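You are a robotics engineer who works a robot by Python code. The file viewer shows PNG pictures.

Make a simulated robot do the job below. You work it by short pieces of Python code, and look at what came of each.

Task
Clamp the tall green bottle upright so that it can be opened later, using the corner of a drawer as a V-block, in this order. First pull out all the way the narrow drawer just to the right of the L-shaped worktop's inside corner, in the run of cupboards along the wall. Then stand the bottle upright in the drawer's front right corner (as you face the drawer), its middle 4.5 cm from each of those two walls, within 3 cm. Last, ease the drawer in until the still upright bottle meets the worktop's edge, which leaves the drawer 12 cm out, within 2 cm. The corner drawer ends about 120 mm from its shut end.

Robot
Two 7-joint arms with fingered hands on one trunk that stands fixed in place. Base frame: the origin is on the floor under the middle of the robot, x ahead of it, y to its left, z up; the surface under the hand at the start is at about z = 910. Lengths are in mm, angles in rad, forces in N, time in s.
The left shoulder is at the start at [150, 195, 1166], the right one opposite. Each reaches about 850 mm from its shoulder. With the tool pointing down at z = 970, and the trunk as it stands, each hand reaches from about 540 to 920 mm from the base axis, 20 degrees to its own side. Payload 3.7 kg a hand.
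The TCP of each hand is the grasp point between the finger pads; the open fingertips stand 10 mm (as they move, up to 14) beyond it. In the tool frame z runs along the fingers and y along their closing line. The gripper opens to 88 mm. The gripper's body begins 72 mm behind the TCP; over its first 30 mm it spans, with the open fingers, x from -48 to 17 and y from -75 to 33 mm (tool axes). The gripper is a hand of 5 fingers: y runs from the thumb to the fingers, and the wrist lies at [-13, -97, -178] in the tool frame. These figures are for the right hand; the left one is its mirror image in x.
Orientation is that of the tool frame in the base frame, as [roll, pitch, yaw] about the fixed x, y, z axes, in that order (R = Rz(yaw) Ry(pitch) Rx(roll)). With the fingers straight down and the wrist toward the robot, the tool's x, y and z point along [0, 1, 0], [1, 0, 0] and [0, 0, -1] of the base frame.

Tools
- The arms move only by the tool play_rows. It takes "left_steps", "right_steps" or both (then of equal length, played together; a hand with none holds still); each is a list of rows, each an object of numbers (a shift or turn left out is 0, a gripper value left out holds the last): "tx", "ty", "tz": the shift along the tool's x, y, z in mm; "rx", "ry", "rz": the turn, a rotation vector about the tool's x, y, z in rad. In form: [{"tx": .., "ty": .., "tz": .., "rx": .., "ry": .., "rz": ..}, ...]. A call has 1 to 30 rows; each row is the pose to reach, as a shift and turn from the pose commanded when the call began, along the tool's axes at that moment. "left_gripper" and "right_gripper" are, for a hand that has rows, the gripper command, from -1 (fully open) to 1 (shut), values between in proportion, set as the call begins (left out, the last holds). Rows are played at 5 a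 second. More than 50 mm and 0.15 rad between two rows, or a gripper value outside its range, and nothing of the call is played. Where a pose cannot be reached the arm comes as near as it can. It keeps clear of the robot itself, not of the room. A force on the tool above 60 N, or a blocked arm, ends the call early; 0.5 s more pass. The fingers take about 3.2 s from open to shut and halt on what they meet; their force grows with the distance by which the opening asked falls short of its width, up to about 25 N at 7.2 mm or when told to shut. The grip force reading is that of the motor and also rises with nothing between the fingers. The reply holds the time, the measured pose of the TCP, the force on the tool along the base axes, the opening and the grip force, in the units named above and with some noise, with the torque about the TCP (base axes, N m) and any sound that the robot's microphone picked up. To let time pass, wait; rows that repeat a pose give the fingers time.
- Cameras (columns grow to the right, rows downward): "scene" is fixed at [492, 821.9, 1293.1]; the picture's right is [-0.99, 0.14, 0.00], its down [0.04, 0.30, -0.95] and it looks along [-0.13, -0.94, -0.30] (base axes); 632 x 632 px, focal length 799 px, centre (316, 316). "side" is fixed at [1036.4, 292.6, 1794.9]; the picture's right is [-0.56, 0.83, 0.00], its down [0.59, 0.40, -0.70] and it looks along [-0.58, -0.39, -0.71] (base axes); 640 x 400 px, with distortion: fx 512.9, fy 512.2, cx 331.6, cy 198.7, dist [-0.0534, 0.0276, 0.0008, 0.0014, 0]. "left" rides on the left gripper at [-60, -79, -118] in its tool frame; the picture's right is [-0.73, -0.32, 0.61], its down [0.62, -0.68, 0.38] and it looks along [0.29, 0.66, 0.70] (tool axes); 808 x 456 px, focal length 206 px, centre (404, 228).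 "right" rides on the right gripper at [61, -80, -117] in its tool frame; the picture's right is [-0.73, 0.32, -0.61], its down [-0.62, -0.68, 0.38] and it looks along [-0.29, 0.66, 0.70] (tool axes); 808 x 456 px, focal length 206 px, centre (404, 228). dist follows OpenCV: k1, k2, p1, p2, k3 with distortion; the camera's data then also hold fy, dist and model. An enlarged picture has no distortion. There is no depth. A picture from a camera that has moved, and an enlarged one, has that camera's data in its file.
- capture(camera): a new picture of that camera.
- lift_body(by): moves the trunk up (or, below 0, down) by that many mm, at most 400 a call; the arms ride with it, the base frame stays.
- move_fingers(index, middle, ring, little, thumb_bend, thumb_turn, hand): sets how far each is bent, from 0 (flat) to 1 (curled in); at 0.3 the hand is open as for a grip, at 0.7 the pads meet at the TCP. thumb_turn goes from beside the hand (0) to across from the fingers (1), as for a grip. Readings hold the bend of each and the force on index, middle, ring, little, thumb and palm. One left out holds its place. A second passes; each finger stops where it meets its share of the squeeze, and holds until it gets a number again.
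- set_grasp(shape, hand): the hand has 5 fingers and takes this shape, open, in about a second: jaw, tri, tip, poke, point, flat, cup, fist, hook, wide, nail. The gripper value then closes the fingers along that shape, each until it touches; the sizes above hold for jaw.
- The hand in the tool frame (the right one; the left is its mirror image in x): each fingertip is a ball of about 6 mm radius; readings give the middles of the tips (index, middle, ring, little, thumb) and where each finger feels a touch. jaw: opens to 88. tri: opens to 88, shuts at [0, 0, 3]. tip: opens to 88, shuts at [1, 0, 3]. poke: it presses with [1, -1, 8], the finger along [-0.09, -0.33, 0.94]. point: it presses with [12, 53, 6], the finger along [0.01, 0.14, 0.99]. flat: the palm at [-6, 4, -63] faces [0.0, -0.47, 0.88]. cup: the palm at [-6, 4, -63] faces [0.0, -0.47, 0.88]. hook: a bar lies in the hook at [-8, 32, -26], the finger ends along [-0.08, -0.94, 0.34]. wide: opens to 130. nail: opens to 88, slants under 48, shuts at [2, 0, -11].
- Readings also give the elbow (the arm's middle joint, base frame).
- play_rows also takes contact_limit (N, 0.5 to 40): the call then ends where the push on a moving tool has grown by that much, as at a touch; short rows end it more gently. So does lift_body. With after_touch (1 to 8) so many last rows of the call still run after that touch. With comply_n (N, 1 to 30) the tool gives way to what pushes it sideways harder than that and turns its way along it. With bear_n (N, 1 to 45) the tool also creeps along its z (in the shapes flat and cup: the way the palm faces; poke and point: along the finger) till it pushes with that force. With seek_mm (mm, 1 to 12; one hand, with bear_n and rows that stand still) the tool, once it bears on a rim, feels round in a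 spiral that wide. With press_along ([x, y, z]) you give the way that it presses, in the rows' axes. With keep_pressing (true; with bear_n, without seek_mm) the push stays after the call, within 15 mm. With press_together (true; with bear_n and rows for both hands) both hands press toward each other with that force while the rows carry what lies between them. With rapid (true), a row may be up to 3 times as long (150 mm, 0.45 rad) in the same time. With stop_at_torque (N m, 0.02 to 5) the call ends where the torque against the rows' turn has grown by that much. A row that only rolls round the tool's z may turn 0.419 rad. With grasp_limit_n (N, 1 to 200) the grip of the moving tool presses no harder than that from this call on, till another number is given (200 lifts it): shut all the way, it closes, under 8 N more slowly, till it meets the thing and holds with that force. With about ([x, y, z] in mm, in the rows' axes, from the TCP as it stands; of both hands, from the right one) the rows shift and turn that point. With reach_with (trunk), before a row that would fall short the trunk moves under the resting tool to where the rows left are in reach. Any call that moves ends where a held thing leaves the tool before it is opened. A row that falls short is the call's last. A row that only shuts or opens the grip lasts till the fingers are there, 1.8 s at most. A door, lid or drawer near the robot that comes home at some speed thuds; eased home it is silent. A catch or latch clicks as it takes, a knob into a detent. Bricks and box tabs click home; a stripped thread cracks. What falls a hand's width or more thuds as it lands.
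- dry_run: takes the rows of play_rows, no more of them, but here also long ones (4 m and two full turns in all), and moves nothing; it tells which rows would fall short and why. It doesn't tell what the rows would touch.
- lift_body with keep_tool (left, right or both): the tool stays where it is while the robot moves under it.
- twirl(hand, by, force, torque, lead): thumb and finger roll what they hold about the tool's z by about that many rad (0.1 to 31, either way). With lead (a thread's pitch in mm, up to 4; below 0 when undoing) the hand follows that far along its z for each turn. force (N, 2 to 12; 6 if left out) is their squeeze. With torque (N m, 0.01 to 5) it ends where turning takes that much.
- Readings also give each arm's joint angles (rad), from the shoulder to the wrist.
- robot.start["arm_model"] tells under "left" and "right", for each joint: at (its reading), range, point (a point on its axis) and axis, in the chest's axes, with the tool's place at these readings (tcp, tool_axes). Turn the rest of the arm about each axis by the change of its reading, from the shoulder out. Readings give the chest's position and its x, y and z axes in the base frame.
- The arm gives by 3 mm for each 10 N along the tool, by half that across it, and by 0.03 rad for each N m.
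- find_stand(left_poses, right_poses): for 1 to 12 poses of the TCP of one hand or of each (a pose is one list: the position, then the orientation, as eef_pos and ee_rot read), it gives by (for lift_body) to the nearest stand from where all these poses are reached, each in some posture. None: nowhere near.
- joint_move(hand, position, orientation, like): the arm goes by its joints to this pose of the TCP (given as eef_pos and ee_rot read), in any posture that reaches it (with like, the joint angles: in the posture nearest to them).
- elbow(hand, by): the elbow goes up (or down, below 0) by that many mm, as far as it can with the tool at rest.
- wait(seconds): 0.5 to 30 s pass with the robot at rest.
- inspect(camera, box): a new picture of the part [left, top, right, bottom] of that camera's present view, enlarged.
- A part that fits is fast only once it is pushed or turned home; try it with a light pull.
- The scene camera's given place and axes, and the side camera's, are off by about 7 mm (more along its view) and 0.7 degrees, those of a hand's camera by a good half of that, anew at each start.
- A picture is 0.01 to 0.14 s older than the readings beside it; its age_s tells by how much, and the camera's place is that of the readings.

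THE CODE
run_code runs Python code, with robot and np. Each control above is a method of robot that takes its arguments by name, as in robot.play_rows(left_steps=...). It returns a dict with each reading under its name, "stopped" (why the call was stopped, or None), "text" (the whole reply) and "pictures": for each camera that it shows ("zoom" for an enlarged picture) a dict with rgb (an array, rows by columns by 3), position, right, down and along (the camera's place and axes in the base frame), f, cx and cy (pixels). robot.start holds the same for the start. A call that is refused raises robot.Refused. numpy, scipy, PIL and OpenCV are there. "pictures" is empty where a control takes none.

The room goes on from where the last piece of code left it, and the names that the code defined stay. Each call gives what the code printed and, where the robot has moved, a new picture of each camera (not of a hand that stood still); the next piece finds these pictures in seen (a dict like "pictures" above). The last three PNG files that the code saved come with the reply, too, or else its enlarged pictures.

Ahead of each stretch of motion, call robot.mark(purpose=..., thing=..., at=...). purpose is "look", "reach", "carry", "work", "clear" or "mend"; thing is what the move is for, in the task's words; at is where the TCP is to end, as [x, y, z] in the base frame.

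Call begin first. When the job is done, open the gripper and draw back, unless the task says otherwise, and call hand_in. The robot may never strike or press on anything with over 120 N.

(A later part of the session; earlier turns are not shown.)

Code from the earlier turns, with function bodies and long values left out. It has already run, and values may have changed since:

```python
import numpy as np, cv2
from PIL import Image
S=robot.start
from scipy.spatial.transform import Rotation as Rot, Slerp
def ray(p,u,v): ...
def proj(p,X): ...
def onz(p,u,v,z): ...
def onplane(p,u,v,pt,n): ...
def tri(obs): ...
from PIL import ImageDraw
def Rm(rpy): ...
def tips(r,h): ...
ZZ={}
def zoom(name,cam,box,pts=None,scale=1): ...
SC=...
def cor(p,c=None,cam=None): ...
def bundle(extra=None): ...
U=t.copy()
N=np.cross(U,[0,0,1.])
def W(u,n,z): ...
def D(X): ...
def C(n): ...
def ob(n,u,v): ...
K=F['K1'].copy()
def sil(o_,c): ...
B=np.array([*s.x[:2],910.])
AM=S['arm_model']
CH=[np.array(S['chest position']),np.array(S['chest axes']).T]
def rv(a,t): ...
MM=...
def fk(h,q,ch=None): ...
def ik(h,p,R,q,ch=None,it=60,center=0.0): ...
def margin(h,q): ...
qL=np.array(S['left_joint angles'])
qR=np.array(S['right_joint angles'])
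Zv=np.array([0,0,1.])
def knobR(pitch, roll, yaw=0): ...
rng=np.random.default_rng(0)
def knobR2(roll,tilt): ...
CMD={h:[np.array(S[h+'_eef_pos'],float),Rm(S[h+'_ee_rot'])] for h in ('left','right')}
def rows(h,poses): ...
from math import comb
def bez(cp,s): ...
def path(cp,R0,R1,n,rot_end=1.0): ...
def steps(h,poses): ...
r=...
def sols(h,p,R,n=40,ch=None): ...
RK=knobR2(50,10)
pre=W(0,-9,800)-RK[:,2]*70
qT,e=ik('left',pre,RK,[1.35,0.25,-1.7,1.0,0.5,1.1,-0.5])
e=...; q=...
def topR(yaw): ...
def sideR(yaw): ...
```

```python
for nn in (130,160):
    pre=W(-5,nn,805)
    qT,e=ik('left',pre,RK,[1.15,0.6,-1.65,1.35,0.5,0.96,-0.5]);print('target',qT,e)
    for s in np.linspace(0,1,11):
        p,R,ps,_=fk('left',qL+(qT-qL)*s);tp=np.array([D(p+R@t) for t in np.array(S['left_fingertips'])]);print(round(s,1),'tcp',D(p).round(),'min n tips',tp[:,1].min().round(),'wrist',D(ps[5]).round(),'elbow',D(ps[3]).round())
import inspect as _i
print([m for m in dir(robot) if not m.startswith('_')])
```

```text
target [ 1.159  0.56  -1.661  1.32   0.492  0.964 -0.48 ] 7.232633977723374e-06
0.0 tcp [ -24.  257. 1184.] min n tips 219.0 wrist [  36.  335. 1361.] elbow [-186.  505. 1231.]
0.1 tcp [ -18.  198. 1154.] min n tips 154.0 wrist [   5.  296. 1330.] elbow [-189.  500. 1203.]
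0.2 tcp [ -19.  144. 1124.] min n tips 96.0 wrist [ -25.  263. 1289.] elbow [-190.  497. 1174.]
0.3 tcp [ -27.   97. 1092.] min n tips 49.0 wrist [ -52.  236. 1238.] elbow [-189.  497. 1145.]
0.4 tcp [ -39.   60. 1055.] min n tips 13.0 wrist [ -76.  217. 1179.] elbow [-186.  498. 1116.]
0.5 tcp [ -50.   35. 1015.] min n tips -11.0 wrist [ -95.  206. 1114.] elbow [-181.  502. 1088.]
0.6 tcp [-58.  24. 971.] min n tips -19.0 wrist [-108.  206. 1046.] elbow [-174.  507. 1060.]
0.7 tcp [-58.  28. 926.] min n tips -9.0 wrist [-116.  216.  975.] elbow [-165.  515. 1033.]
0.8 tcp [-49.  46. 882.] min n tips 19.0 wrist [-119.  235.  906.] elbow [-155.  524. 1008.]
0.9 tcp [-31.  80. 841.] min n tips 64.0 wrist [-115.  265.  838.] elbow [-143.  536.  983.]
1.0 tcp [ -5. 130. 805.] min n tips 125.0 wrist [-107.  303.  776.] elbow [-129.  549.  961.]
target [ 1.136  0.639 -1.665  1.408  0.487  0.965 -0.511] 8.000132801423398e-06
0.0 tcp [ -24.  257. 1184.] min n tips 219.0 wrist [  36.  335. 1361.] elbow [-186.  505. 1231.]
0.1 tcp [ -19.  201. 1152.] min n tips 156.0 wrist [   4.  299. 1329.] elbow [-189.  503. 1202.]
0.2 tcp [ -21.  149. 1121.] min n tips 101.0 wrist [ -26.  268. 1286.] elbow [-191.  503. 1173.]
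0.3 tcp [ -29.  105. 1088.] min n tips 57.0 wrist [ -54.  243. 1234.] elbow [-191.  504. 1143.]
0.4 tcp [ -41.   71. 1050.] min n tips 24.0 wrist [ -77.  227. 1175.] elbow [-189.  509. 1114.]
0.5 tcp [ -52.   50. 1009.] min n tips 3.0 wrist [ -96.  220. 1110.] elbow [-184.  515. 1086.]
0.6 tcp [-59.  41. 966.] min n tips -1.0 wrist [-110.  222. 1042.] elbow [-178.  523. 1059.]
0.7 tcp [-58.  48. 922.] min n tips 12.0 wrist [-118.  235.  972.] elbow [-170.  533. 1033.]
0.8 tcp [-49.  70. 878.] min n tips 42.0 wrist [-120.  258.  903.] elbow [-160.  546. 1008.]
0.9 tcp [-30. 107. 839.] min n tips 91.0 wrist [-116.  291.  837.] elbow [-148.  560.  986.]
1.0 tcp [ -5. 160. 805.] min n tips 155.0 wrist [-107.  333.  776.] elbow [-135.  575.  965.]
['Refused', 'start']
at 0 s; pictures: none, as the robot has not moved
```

```python
def jpath(h,q0,q1,cp,n,R1):
    # tool follows the curve cp, the orientation comes from the joints' straight line
    ss=np.linspace(0,1,400);pts=np.array([bez(cp,s) for s in ss]);l=np.r_[0,np.cumsum(np.linalg.norm(np.diff(pts,axis=0),axis=1))]
    out=[];qs=[]
    for i in range(1,n+1):
        a=(1-np.cos(np.pi*i/n))/2;p=bez(cp,np.interp(a*l[-1],l,ss));q=q0+(q1-q0)*a
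        for k in range(20):
            p1,R,ps,ax=fk(h,q);J=np.cross(ax,p1-ps).T[:,:4];q[:4]+=np.linalg.pinv(J)@(p-p1)*0.7
        out.append((p,fk(h,q)[1]));qs.append(q.copy())
    dR=Rot.from_matrix(out[-1][1].T@R1).as_rotvec()
    out=[(p,Rot.from_matrix(R@Rot.from_rotvec(dR*(i+1)/n).as_matrix()).as_matrix()) for i,(p,R) in enumerate(out)]
    return out,np.array(qs)
GK=W(0,-9,800)-RK[:,0]*1.5
pre=GK+N*55
qT,e=ik('left',pre,RK,[1.25,0.3,-1.7,1.0,0.55,1.0,-0.4])
ppL,qs=jpath('left',qL,qT,[CMD['left'][0],W(-35,120,1080),W(-20,150,820),pre],22,RK)
for (p,R),q in list(zip(ppL,qs))[1::2]:
    tp=np.array([D(p+R@t) for t in np.array(S['left_fingertips'])]);print(D(p).round(),tp[:,1].min().round(),D(fk('left',q)[2][5]).round(),q.round(2))
print(steps('left',ppL))
print(robot.dry_run(left_steps=rows('left',ppL+[(GK+N*n,RK) for n in (0,100,200,300,400,500)]))['text'])
```

```text
[ -24.  251. 1176.] 211.0 [  30.  332. 1353.] [ 2.06  0.6  -1.05  2.23  1.37 -1.95  1.46]
[ -25.  231. 1158.] 188.0 [  11.  327. 1333.] [ 2.02  0.64 -1.09  2.23  1.32 -1.77  1.35]
[ -27.  205. 1125.] 158.0 [ -16.  320. 1291.] [ 1.94  0.72 -1.16  2.23  1.24 -1.49  1.17]
[ -27.  179. 1077.] 130.0 [ -47.  313. 1228.] [ 1.82  0.8  -1.26  2.22  1.14 -1.12  0.94]
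[ -26.  157. 1019.] 107.0 [ -75.  309. 1145.] [ 1.68  0.85 -1.37  2.17  1.03 -0.71  0.68]
[-23. 139. 958.] 91.0 [ -94.  306. 1049.] [ 1.52  0.85 -1.48  2.05  0.91 -0.28  0.41]
[-19. 121. 899.] 82.0 [-101.  299.  952.] [ 1.39  0.78 -1.58  1.85  0.79  0.14  0.15]
[-13. 101. 849.] 74.0 [-102.  282.  867.] [ 1.3   0.64 -1.64  1.59  0.69  0.5  -0.08]
[ -6.  77. 815.] 62.0 [-102.  256.  807.] [ 1.25  0.48 -1.68  1.3   0.61  0.79 -0.25]
[ -1.  55. 801.] 48.0 [-101.  230.  777.] [ 1.23  0.35 -1.7   1.07  0.56  0.97 -0.37]
[  1.  46. 799.] 42.0 [-101.  219.  770.] [ 1.23  0.29 -1.71  0.98  0.54  1.03 -0.41]
(np.float64(32.200625095486124), 0.15765718200329493)
every row is in reach
left fingertips at the last pose, as now bent (base frame): [[287.0, 183.0, 827.0], [295.0, 186.0, 838.0], [301.0, 193.0, 849.0], [300.0, 211.0, 860.0], [343.0, 239.0, 768.0]]
at 0 s; pictures: scene, side
```

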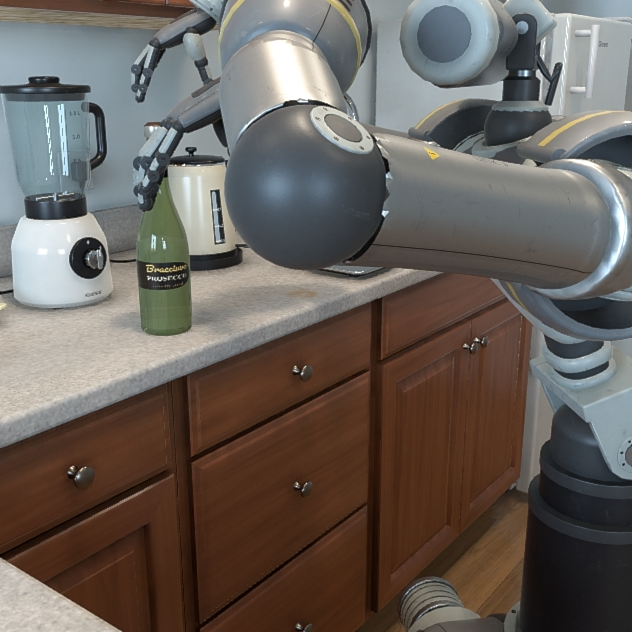

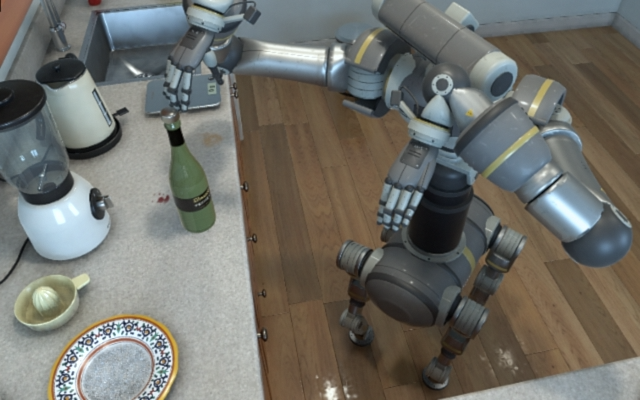

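```python
LAST=S
def show(r,h):
    print('t',r['time'],'stopped',r['stopped'])
    f=np.array(r[h+'_ft_force'])
    print(h,'tcp',np.array(r[h+'_eef_pos']),'D',D(r[h+'_eef_pos']).round(1),'F(u,n,z)',np.array([f@U,f@N,f[2]]).round(1),'T',r[h+'_wrist_torque'],'open',r[h+'_opening'],'grip',r[h+'_finger_force'],r[h+'_finger forces'])
    print('  tips',r[h+'_fingertips'],'\n  q',r[h+'_joint angles'],'elbow',D(r[h+'_elbow']).round(),'chest',r['chest position'])
    for k in r:
        if k not in S: print('  ',k,':',r[k])
def play(h,poses,grip=None,**kw):
    global LAST
    a={h+'_steps':rows(h,poses)}
    if grip is not None: a[h+'_gripper']=grip
    r=robot.play_rows(**a,**kw);LAST=r
    if r['stopped'] or 'comply_n' in kw or 'bear_n' in kw: CMD[h]=[np.array(r[h+'_eef_pos'],float),Rm(r[h+'_ee_rot'])]
    else: CMD[h]=[np.array(poses[-1][0]),poses[-1][1]]
    CH[0]=np.array(r['chest position']);CH[1]=np.array(r['chest axes']).T
    show(r,h);return r
ppL,qs=jpath('left',qL,qT,[CMD['left'][0],W(-35,120,1080),W(-20,150,820),pre],24,RK)
print(steps('left',ppL))
robot.mark(purpose='reach',thing='knob of the narrow corner drawer',at=[float(x) for x in GK])
r=robot.set_grasp(shape='tri',hand='left')
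r=play('left',ppL,grip=-0.3)
print(r['text'])
```

```text
(np.float64(29.533323127925126), 0.1446341839954895)
t 6.1 stopped None
left tcp [ 630.7 -100.   801.1] D [  0.1  46.3 801.1] F(u,n,z) [-0.   0.1 -0.5] T [0.01, -0.01, 0.03] open 58.6 grip 0.1 [0.0, 0.0, 0.0, 0.0, 0.0, 0.1]
  tips [[-7.4, 35.5, 3.2], [6.8, 34.9, 3.3], [21.5, -6.3, -45.9], [30.6, -7.2, -51.8], [0.2, -35.9, 2.6]] 
  q [1.223, 0.295, -1.686, 0.981, 0.527, 1.019, -0.398] elbow [-93. 468. 956.] chest [131.5, -0.4, 1173.8]
   left joints allow a turn about the tool's z of : [4.887, -3.142]
time: 6.1
left_eef_pos: [630.7, -100.0, 801.1]
left_ee_rot: [1.769, -0.852, 0.529]
left_ft_force: [-0.1, 0.1, -0.5]
left_wrist_torque: [0.01, -0.01, 0.03]
left_opening: 58.6
left_finger_force: 0.1
left_shape: tri
left_bend: [0.44, 0.44, 0.95, 0.96, 0.43, 0.99]
left_finger forces: [0.0, 0.0, 0.0, 0.0, 0.0, 0.1]
left_fingertips: [[-7.4, 35.5, 3.2], [6.8, 34.9, 3.3], [21.5, -6.3, -45.9], [30.6, -7.2, -51.8], [0.2, -35.9, 2.6]]
left_joint angles: [1.223, 0.295, -1.686, 0.981, 0.527, 1.019, -0.398]
left_elbow: [397.4, 263.1, 956.5]
right_eef_pos: [526.3, -331.7, 1266.6]
right_ee_rot: [3.14, 0.0, 1.571]
right_ft_force: [0.4, 0.1, -0.6]
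right_wrist_torque: [0.03, 0.0, -0.01]
right_opening: 87.9
right_finger_force: 0.1
right_shape: jaw
right_bend: [0.3, 0.3, 0.3, 0.3, 0.3, 0.97]
right_finger forces: [0.1, 0.1, 0.0, 0.1, 0.0, 0.0]
right_fingertips: [[5.3, 49.6, 2.1], [-9.4, 49.8, 3.0], [-22.9, 49.9, -0.4], [-35.8, 48.3, -15.4], [-0.3, -49.6, 0.5]]
right_joint angles: [1.951, 1.114, -0.628, 1.901, -1.705, 2.011, -2.506]
right_elbow: [310.5, -485.0, 1197.7]
left joints allow a turn about the tool's z of: [4.887, -3.142]
trunk travel left (down, up): [-187.0, 228.0]
chest position: [131.5, -0.4, 1173.8]
chest axes: [[0.9415, 0.0, -0.3371], [0.0, 1.0, 0.0], [0.3371, 0.0, 0.9415]]
at 6 s; pictures: scene, left, side
```

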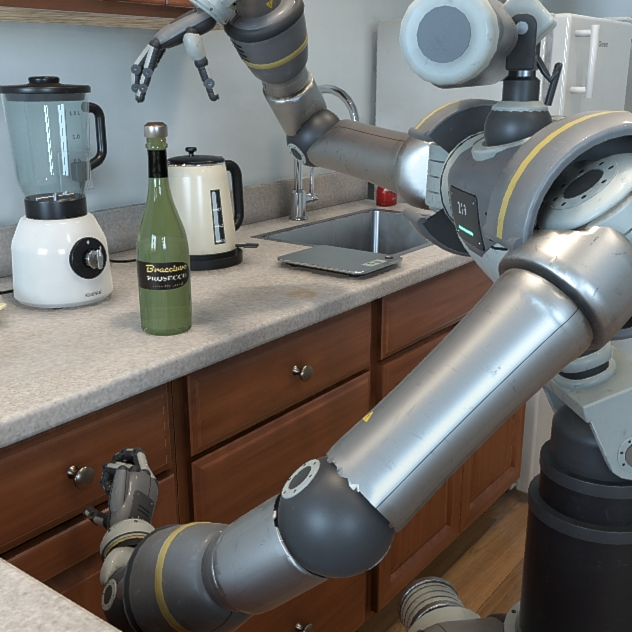

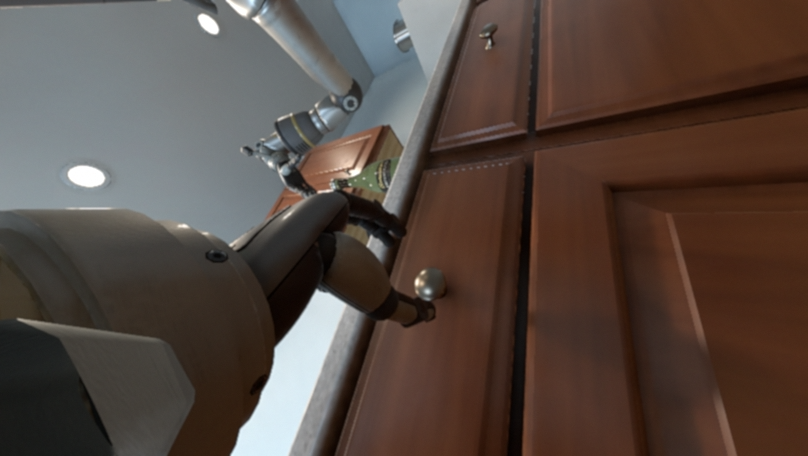

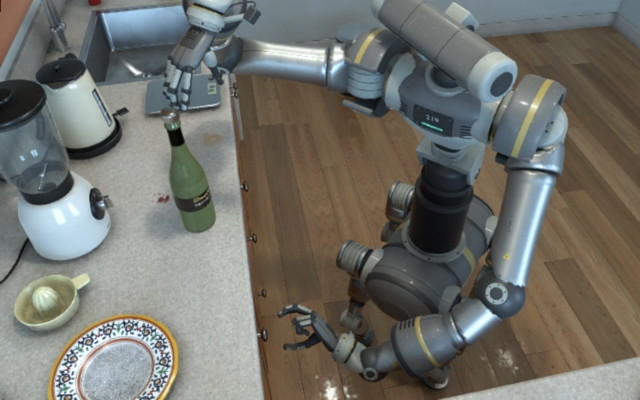

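```python
def zoom(name,cam,box,pts=None,scale=1.5,lines=None):
    z=robot.inspect(camera=cam,box=box)['pictures']['zoom']; z['cam']=cam; ZZ[name]=z; SC[name]=scale
    im=Image.fromarray(z['rgb'])
    if scale!=1: im=im.resize((int(im.width*scale),int(im.height*scale)),Image.LANCZOS)
    d=ImageDraw.Draw(im);c=cor(z)
    for X in (pts if pts is not None else []):
        u,v=proj(c,X)*scale; d.ellipse([u-3,v-3,u+3,v+3],outline='red')
    for l in (lines or []):
        d.line([tuple(proj(c,X)*scale) for X in l],fill='cyan')
    im.save(name+'.png'); return z
pts=np.vstack([tips(LAST,'left'),K,tips(LAST,'right')])
zoom('e1','left',[340,205,552,325],pts)
zoom('e2','side',[235,290,347,360],pts)
zoom('e3','scene',[55,430,175,550],pts);
```

```text
at 6 s; pictures: e1.png, e2.png, e3.png
```

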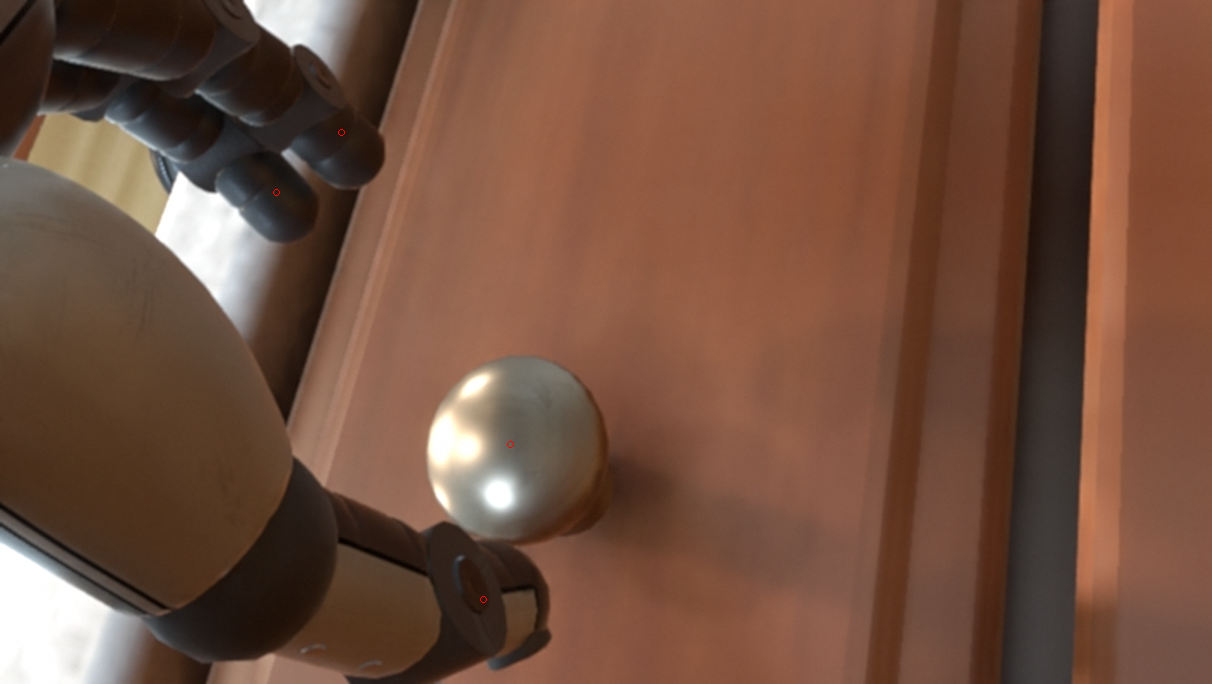

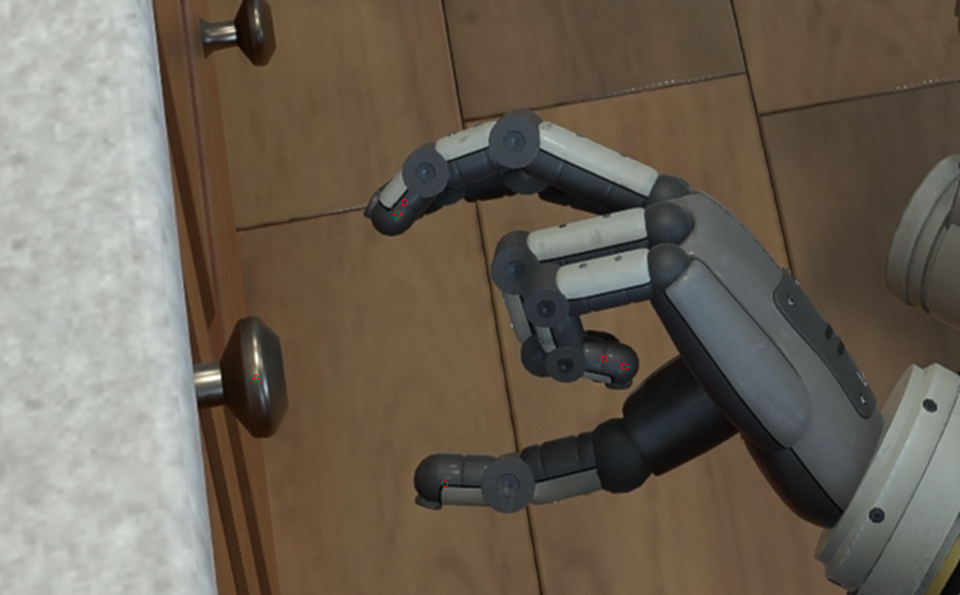

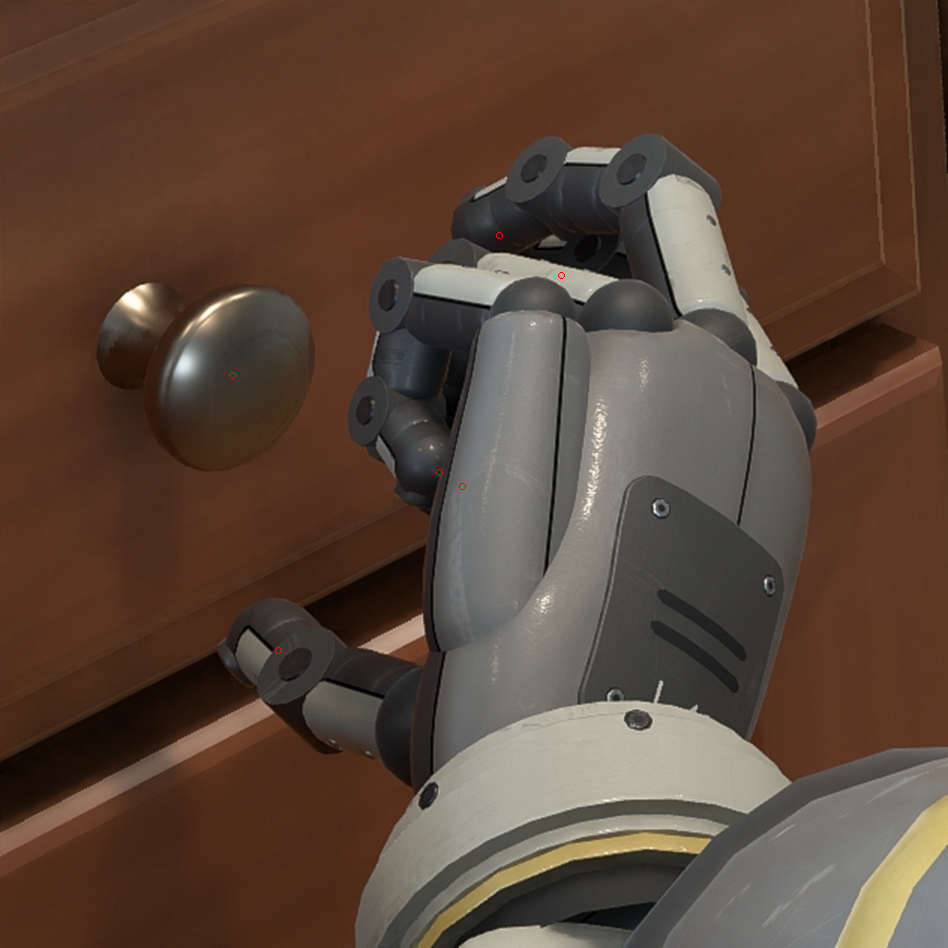

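```python
GK=K+RK[:,2]*8.5-Zv*0.5
r=play('left',path([CMD['left'][0],GK],RK,RK,7),contact_limit=6)
if not r['stopped']:
    r=play('left',[(GK,RK)]*2,grip=1)
    print([l for l in r['text'].split('\n') if 'touch' in l or 'sound' in l])
pts=np.vstack([tips(LAST,'left'),K])
zoom('e1','left',[320,205,532,325],pts)
zoom('e2','side',[225,295,337,365],pts);
```

```text
t 8.9 stopped None
left tcp [ 669.1 -139.3  800. ] D [  0.9  -8.6 800. ] F(u,n,z) [-0.4 -1.3  0.1] T [0.01, 0.0, -0.03] open 58.6 grip 0.0 [0.0, 0.1, 0.1, 0.0, 0.1, 0.0]
  tips [[-7.4, 35.5, 3.2], [6.8, 34.9, 3.3], [21.5, -6.3, -45.9], [30.6, -7.2, -51.8], [0.2, -35.9, 2.6]] 
  q [1.246, 0.065, -1.686, 0.606, 0.503, 1.129, -0.278] elbow [-49. 405. 958.] chest [131.5, -0.4, 1173.8]
   left joints allow a turn about the tool's z of : [5.061, -3.142]
t 12.0 stopped None
left tcp [ 671.8 -135.7  798. ] D [ -3.5  -8.  798. ] F(u,n,z) [-6.8 -3.1 -0.6] T [-0.11, 0.06, -0.04] open 9.7 grip 25.2 [17.5, 4.0, 0.0, 0.0, 39.0, 0.0]
  tips [[-10.8, 7.7, 2.7], [8.2, -1.9, -2.4], [21.4, -6.0, -50.9], [30.4, -8.1, -56.3], [0.5, -8.3, -0.5]] 
  q [1.246, 0.063, -1.686, 0.595, 0.504, 1.133, -0.274] elbow [-49. 404. 957.] chest [131.9, 0.3, 1173.1]
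   left_mean force : [1.37, 0.17, -0.04]
   left_touch : [[-12.2, 14.5, -12.8], [4.3, 13.2, -14.2], None, None, [-0.3, -9.7, -6.9]]
   right_mean force : [0.1, -0.1, -0.05]
   left joints allow a turn about the tool's z of : [5.061, -3.142]
['left_touch: [[-12.2, 14.5, -12.8], [4.3, 13.2, -14.2], -, -, [-0.3, -9.7, -6.9]]']
at 12 s; pictures: scene, left, side, e1.png, e2.png
```

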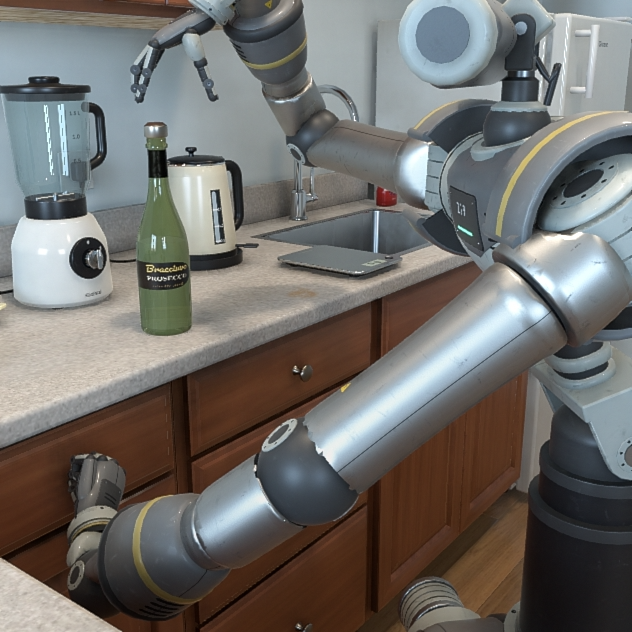

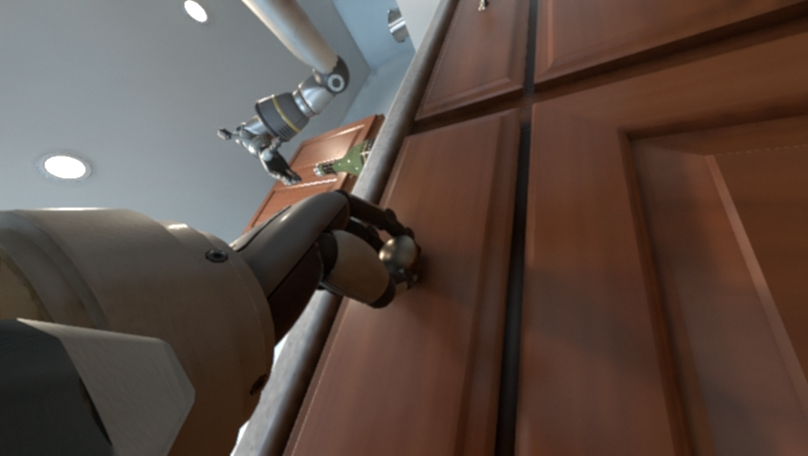

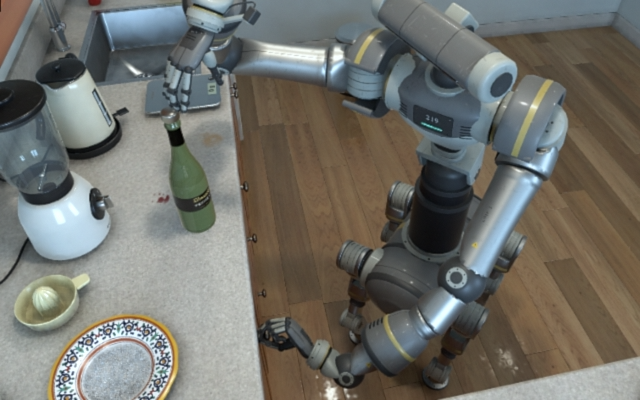

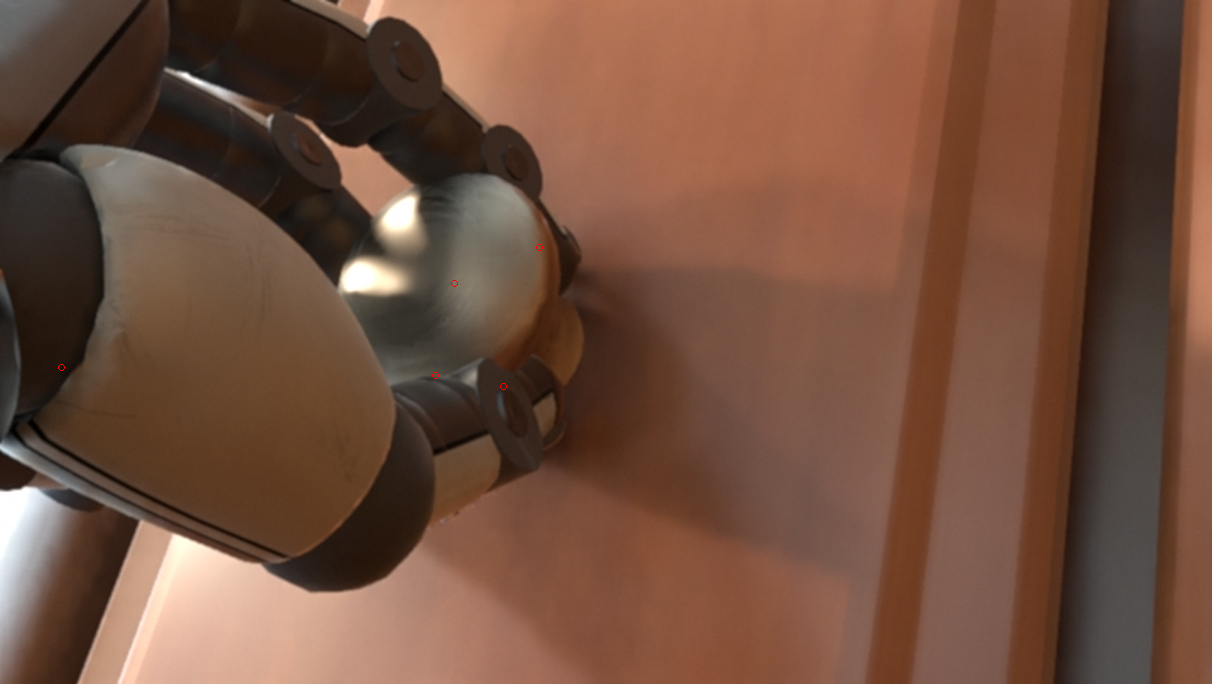

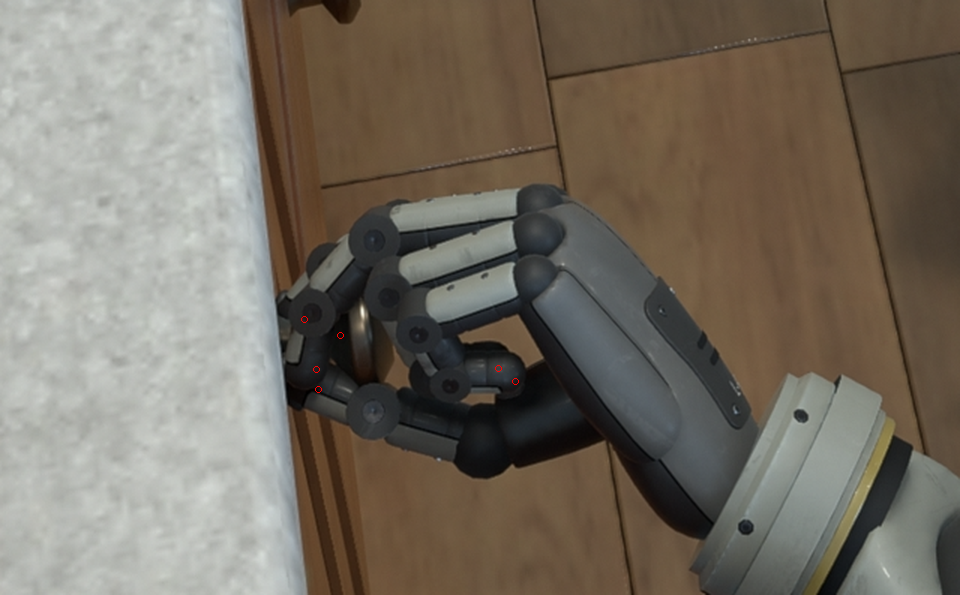

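```python
robot.mark(purpose='work',thing='narrow corner drawer: pull out all the way',at=[float(x) for x in W(-2.5,400,799.5)])
p0=CMD['left'][0]
pp=[]
for i in range(1,17):
    a=(1-np.cos(np.pi*i/16))/2;b=min(1,i/3);d0=D(p0)
    pp.append((W(d0[0]+(-2.5-d0[0])*b,d0[1]+200*a,d0[2]+(799.5-d0[2])*b),RK))
r=play('left',pp)
```

```text
t 15.7 stopped None
left tcp [531.4   3.2 801. ] D [ -3.  189.5 801. ] F(u,n,z) [-2.9 -2.3 -0.2] T [-0.18, 0.05, -0.09] open 8.5 grip 25.0 [20.9, 10.7, 0.0, 0.0, 27.6, 0.0]
  tips [[-7.6, 9.9, 2.0], [8.4, -1.2, 0.2], [22.1, -5.0, -55.8], [31.1, -4.1, -58.4], [-0.4, -9.3, -0.3]] 
  q [1.131, 0.7, -1.714, 1.466, 0.522, 0.998, -0.567] elbow [-141.  595.  970.] chest [131.5, 0.1, 1173.3]
   left_touch : [[-4.9, 8.1, 4.7], [2.7, 11.6, -11.8], None, None, [-1.4, -11.7, -8.7]]
   left joints allow a turn about the tool's z of : [4.538, -3.142]
at 16 s; pictures: scene, left, side
```

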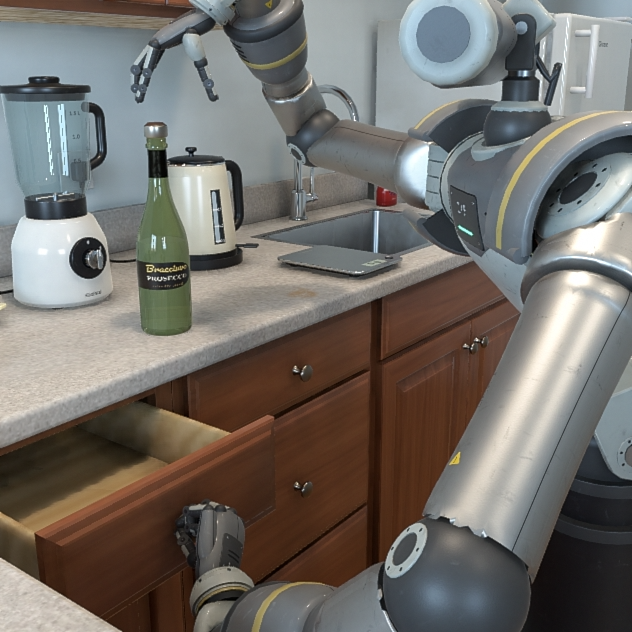

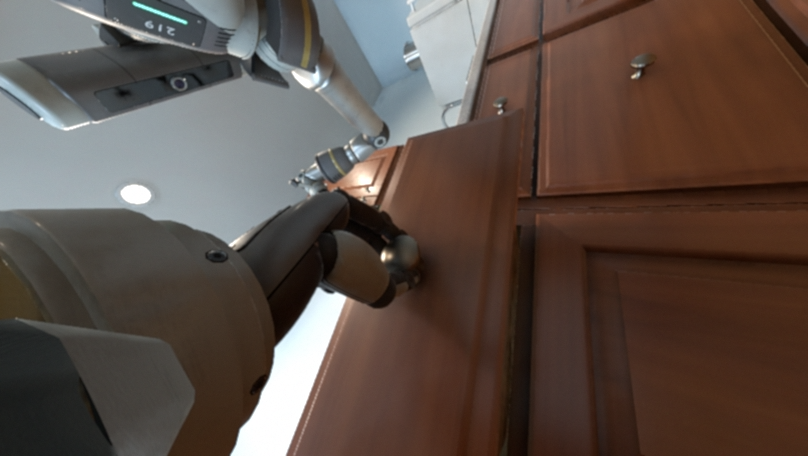

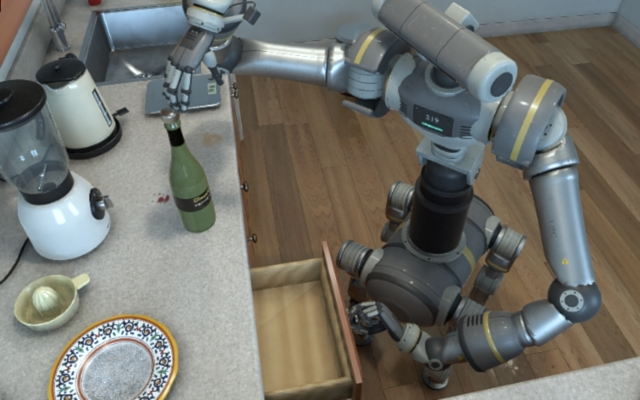

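```python
n0=D(CMD['left'][0])[1]
pp=[(W(-3.5,n,799.5),RK) for n in np.linspace(n0,490,31)[1:]]
r=play('left',pp,contact_limit=10)
```

```text
t 24.6 stopped stopped in row 21 (left hand): the force on the tool changed by as much as was asked; the commanded pose now lies on the row's line, as far along as the tool got
left tcp [392.7 143.1 799.4] D [ -4.5 386.5 799.4] F(u,n,z) [-2.1 -2.3 -0.5] T [-0.09, -0.09, -0.01] open 9.3 grip 25.3 [20.8, 13.6, 0.0, 0.1, 29.8, 0.0]
  tips [[-7.6, 9.9, 2.0], [8.4, -1.2, 0.2], [22.1, -5.0, -55.8], [31.1, -4.1, -58.4], [-0.4, -9.3, -0.3]] 
  q [0.949, 1.121, -1.778, 1.719, 0.393, 1.218, -0.705] elbow [-137.  733. 1024.] chest [131.5, 0.2, 1173.3]
   left_touch : [[-6.1, 7.4, 1.3], [3.9, -1.2, 5.3], None, None, [0.1, -10.3, -8.1]]
   left joints allow a turn about the tool's z of : [1.571, -6.109]
   stopped in row 21 (left hand) : the force on the tool changed by as much as was asked; the commanded pose now lies on the row's line, as far along as the tool got
at 25 s; pictures: scene, left, side
```

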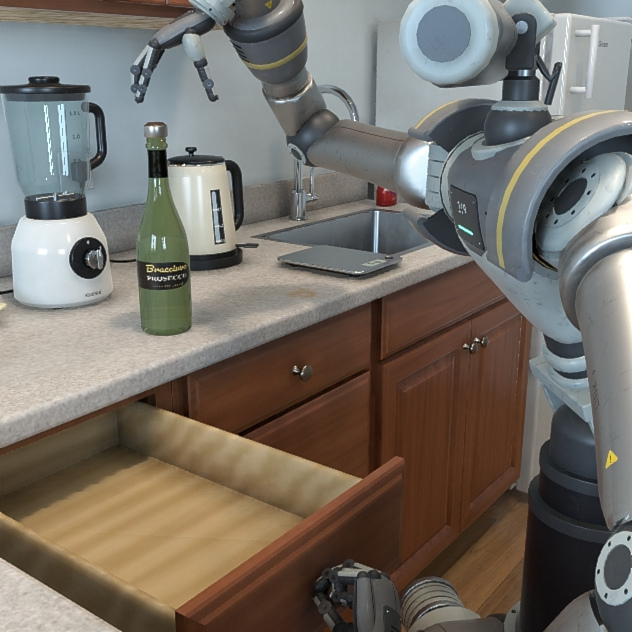

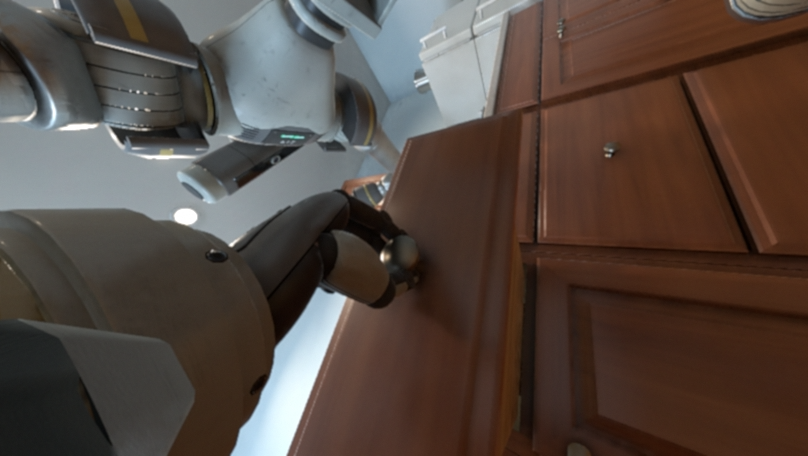

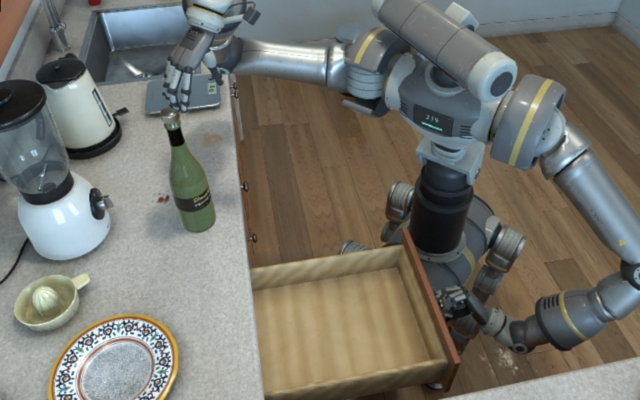

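```python
CMD['left']=[W(-3.5,D(LAST['left_eef_pos'])[1]+0.5,799.5),RK]
zoom('f1','side',[235,222,520,400],None,2)
zoom('f2','scene',[90,312,410,632],None,2)
zoom('f3','scene',[100,105,210,215],[np.r_[B[:2],z] for z in range(1110,1240,10)],1.5);
```

```text
at 25 s; pictures: f1.png, f2.png, f3.png
```

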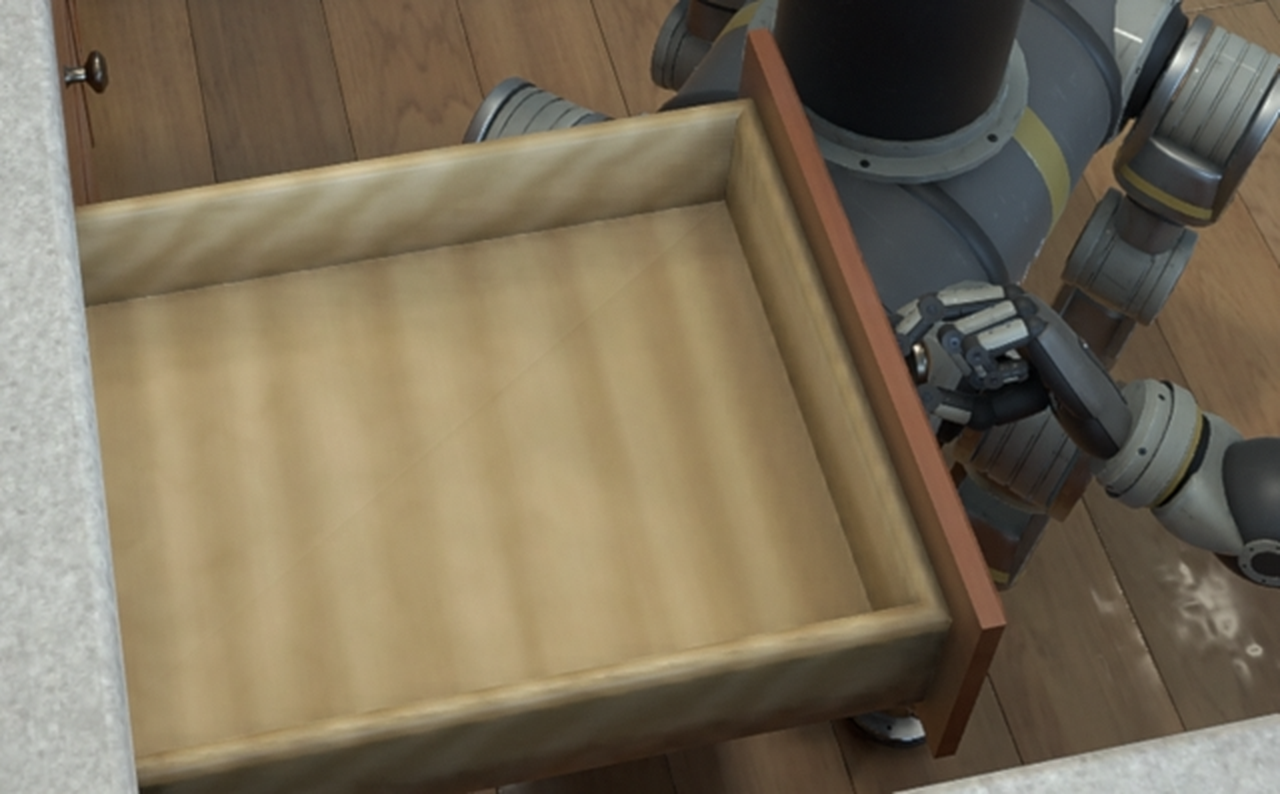

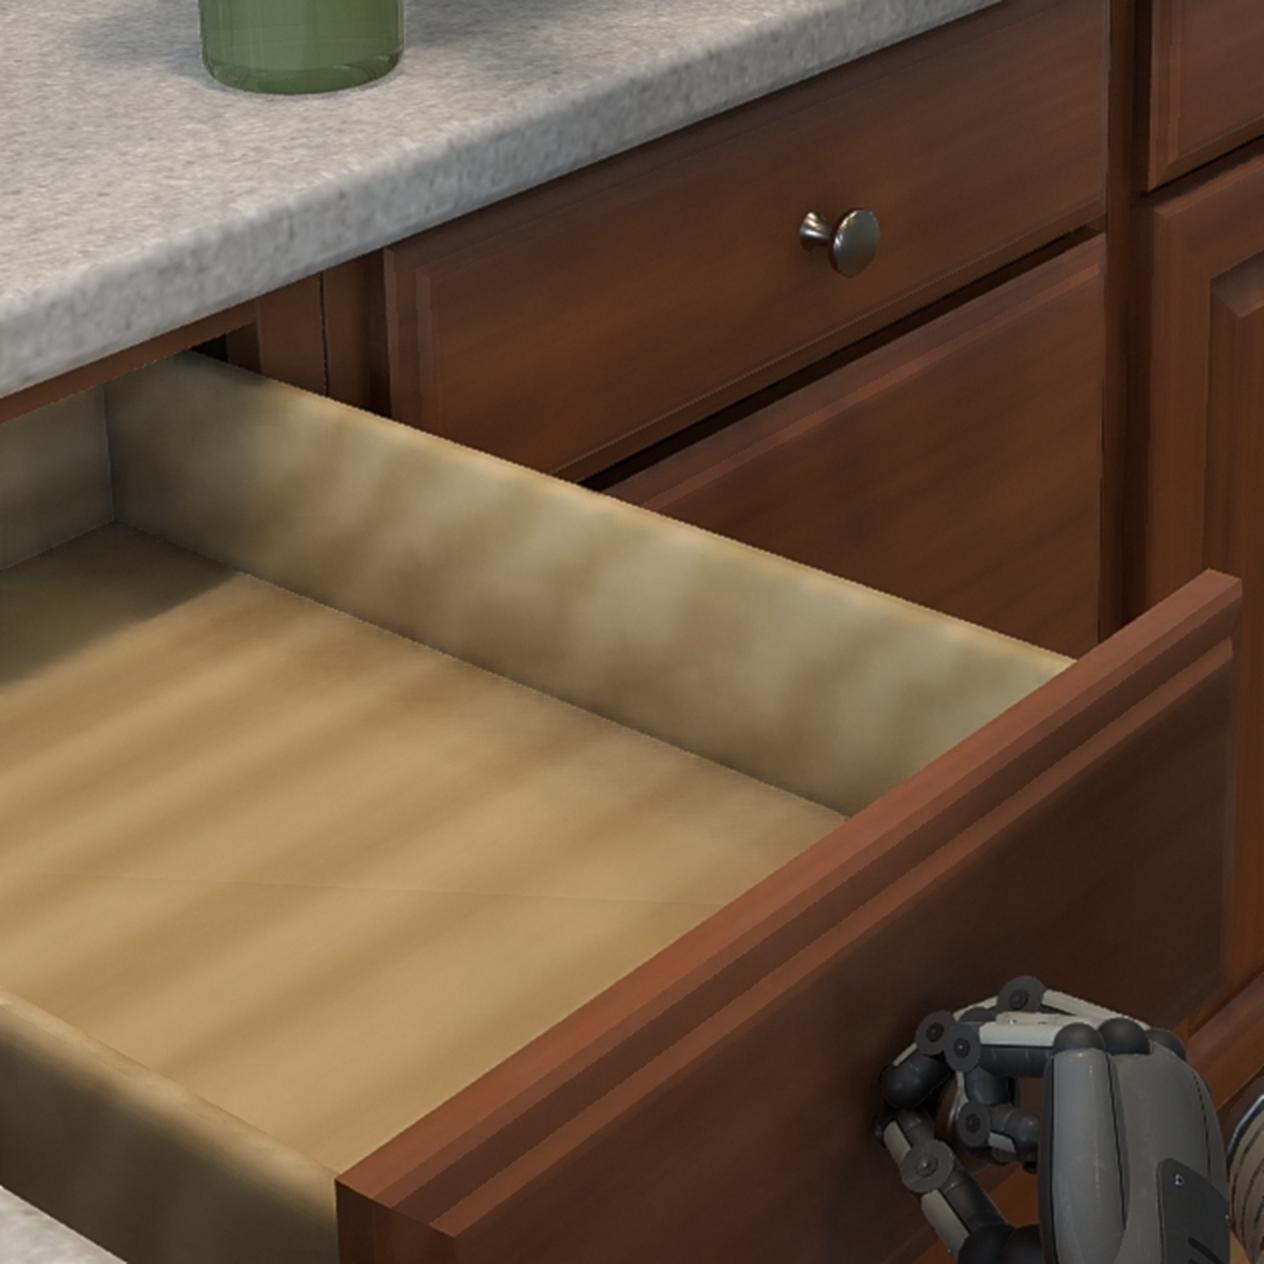

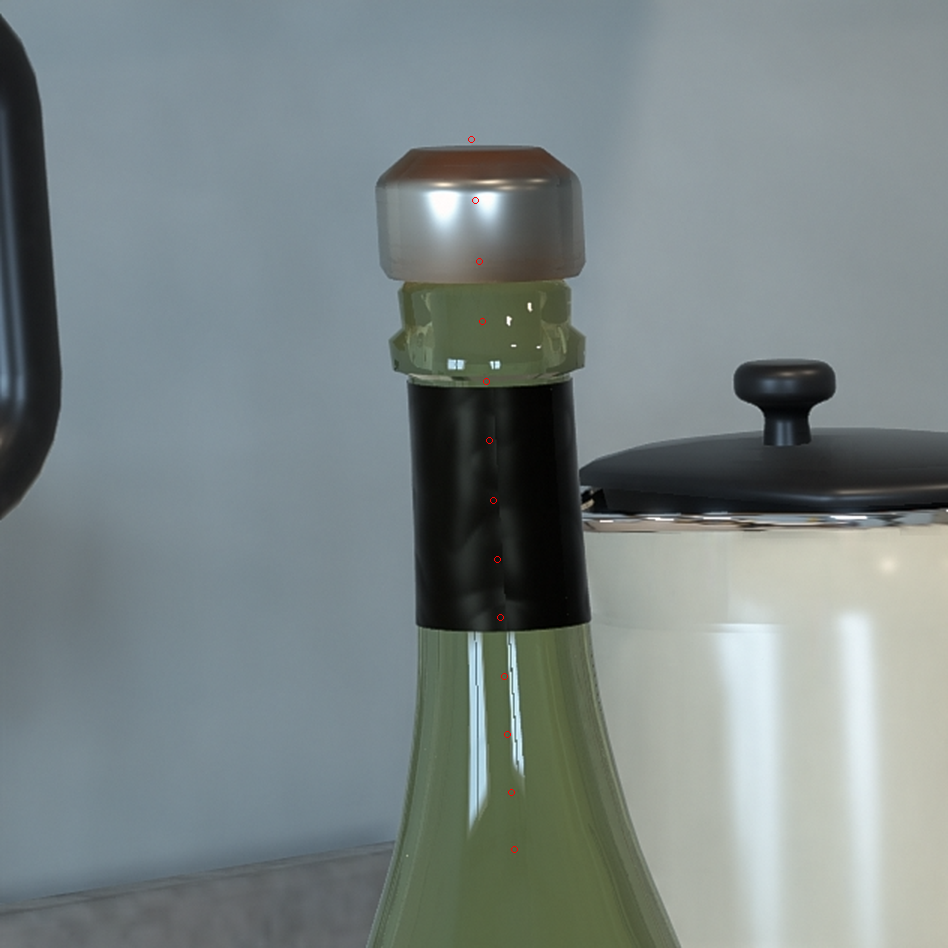

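```python
for nm,a,b in [('front top right inner',(749,31),(1207,569)),('front top left inner',(982,629),(337,1179)),('right outer',(768,29),(1241,579))]:
    X,e=tri([ob('f1',*a),ob('f2',*b)]);print(nm,D(X),e)
def line2(n1,a1,b1,n2,a2,b2):
    o,d1=ray(*ob(n2,*a2));_,d2=ray(*ob(n2,*b2));nn=np.cross(d1,d2)
    return [D(onplane(*ob(n1,*q),o,nn)) for q in (a1,b1)]
fl=line2('f1',(88,307),(724,201),'f2',(115,521),(850,817));print('floor/right wall',fl)
tp=line2('f1',(78,207),(748,98),'f2',(270,379),(1075,659));print('right wall top outer',tp)
zf=fl[1][2]
print('front wall foot',[D(onz(*ob('f1',*q),zf)) for q in [(724,201),(795,405),(870,608)]])
print('front wall top',[D(onz(*ob('f1',*q),tp[1][2])) for q in [(738,112),(922,602),(950,622),(140,782)]])
print('back corner',D(onz(*ob('f2',115,521),zf)))
print('knob',D(onz(*ob('f1',918,362),800)))
```

```text
front top right inner [174.023 358.25  867.831] [1.2, 1.2]
front top left inner [-175.734  358.408  866.498] [0.1, 0.1]
right outer [174.305 369.304 867.372] [0.7, 0.7]
floor/right wall [array([144.575, -15.576, 758.912]), array([144.293, 345.893, 758.088])]
right wall top outer [array([155.157, -11.228, 835.314]), array([156.746, 356.269, 833.321])]
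front wall foot [array([144.293, 345.893, 758.088]), array([  9.141, 344.766, 758.088]), array([-107.774,  345.894,  758.088])]
front wall top [array([148.421, 348.047, 833.321]), array([-143.518,  347.771,  833.321]), array([-155.304,  356.899,  833.321]), array([-155.136,  -12.627,  833.321])]
back corner [ 146.023 -113.086  758.088]
knob [ -2.791 402.093 800.   ]
at 25 s; pictures: none, as the robot has not moved
```

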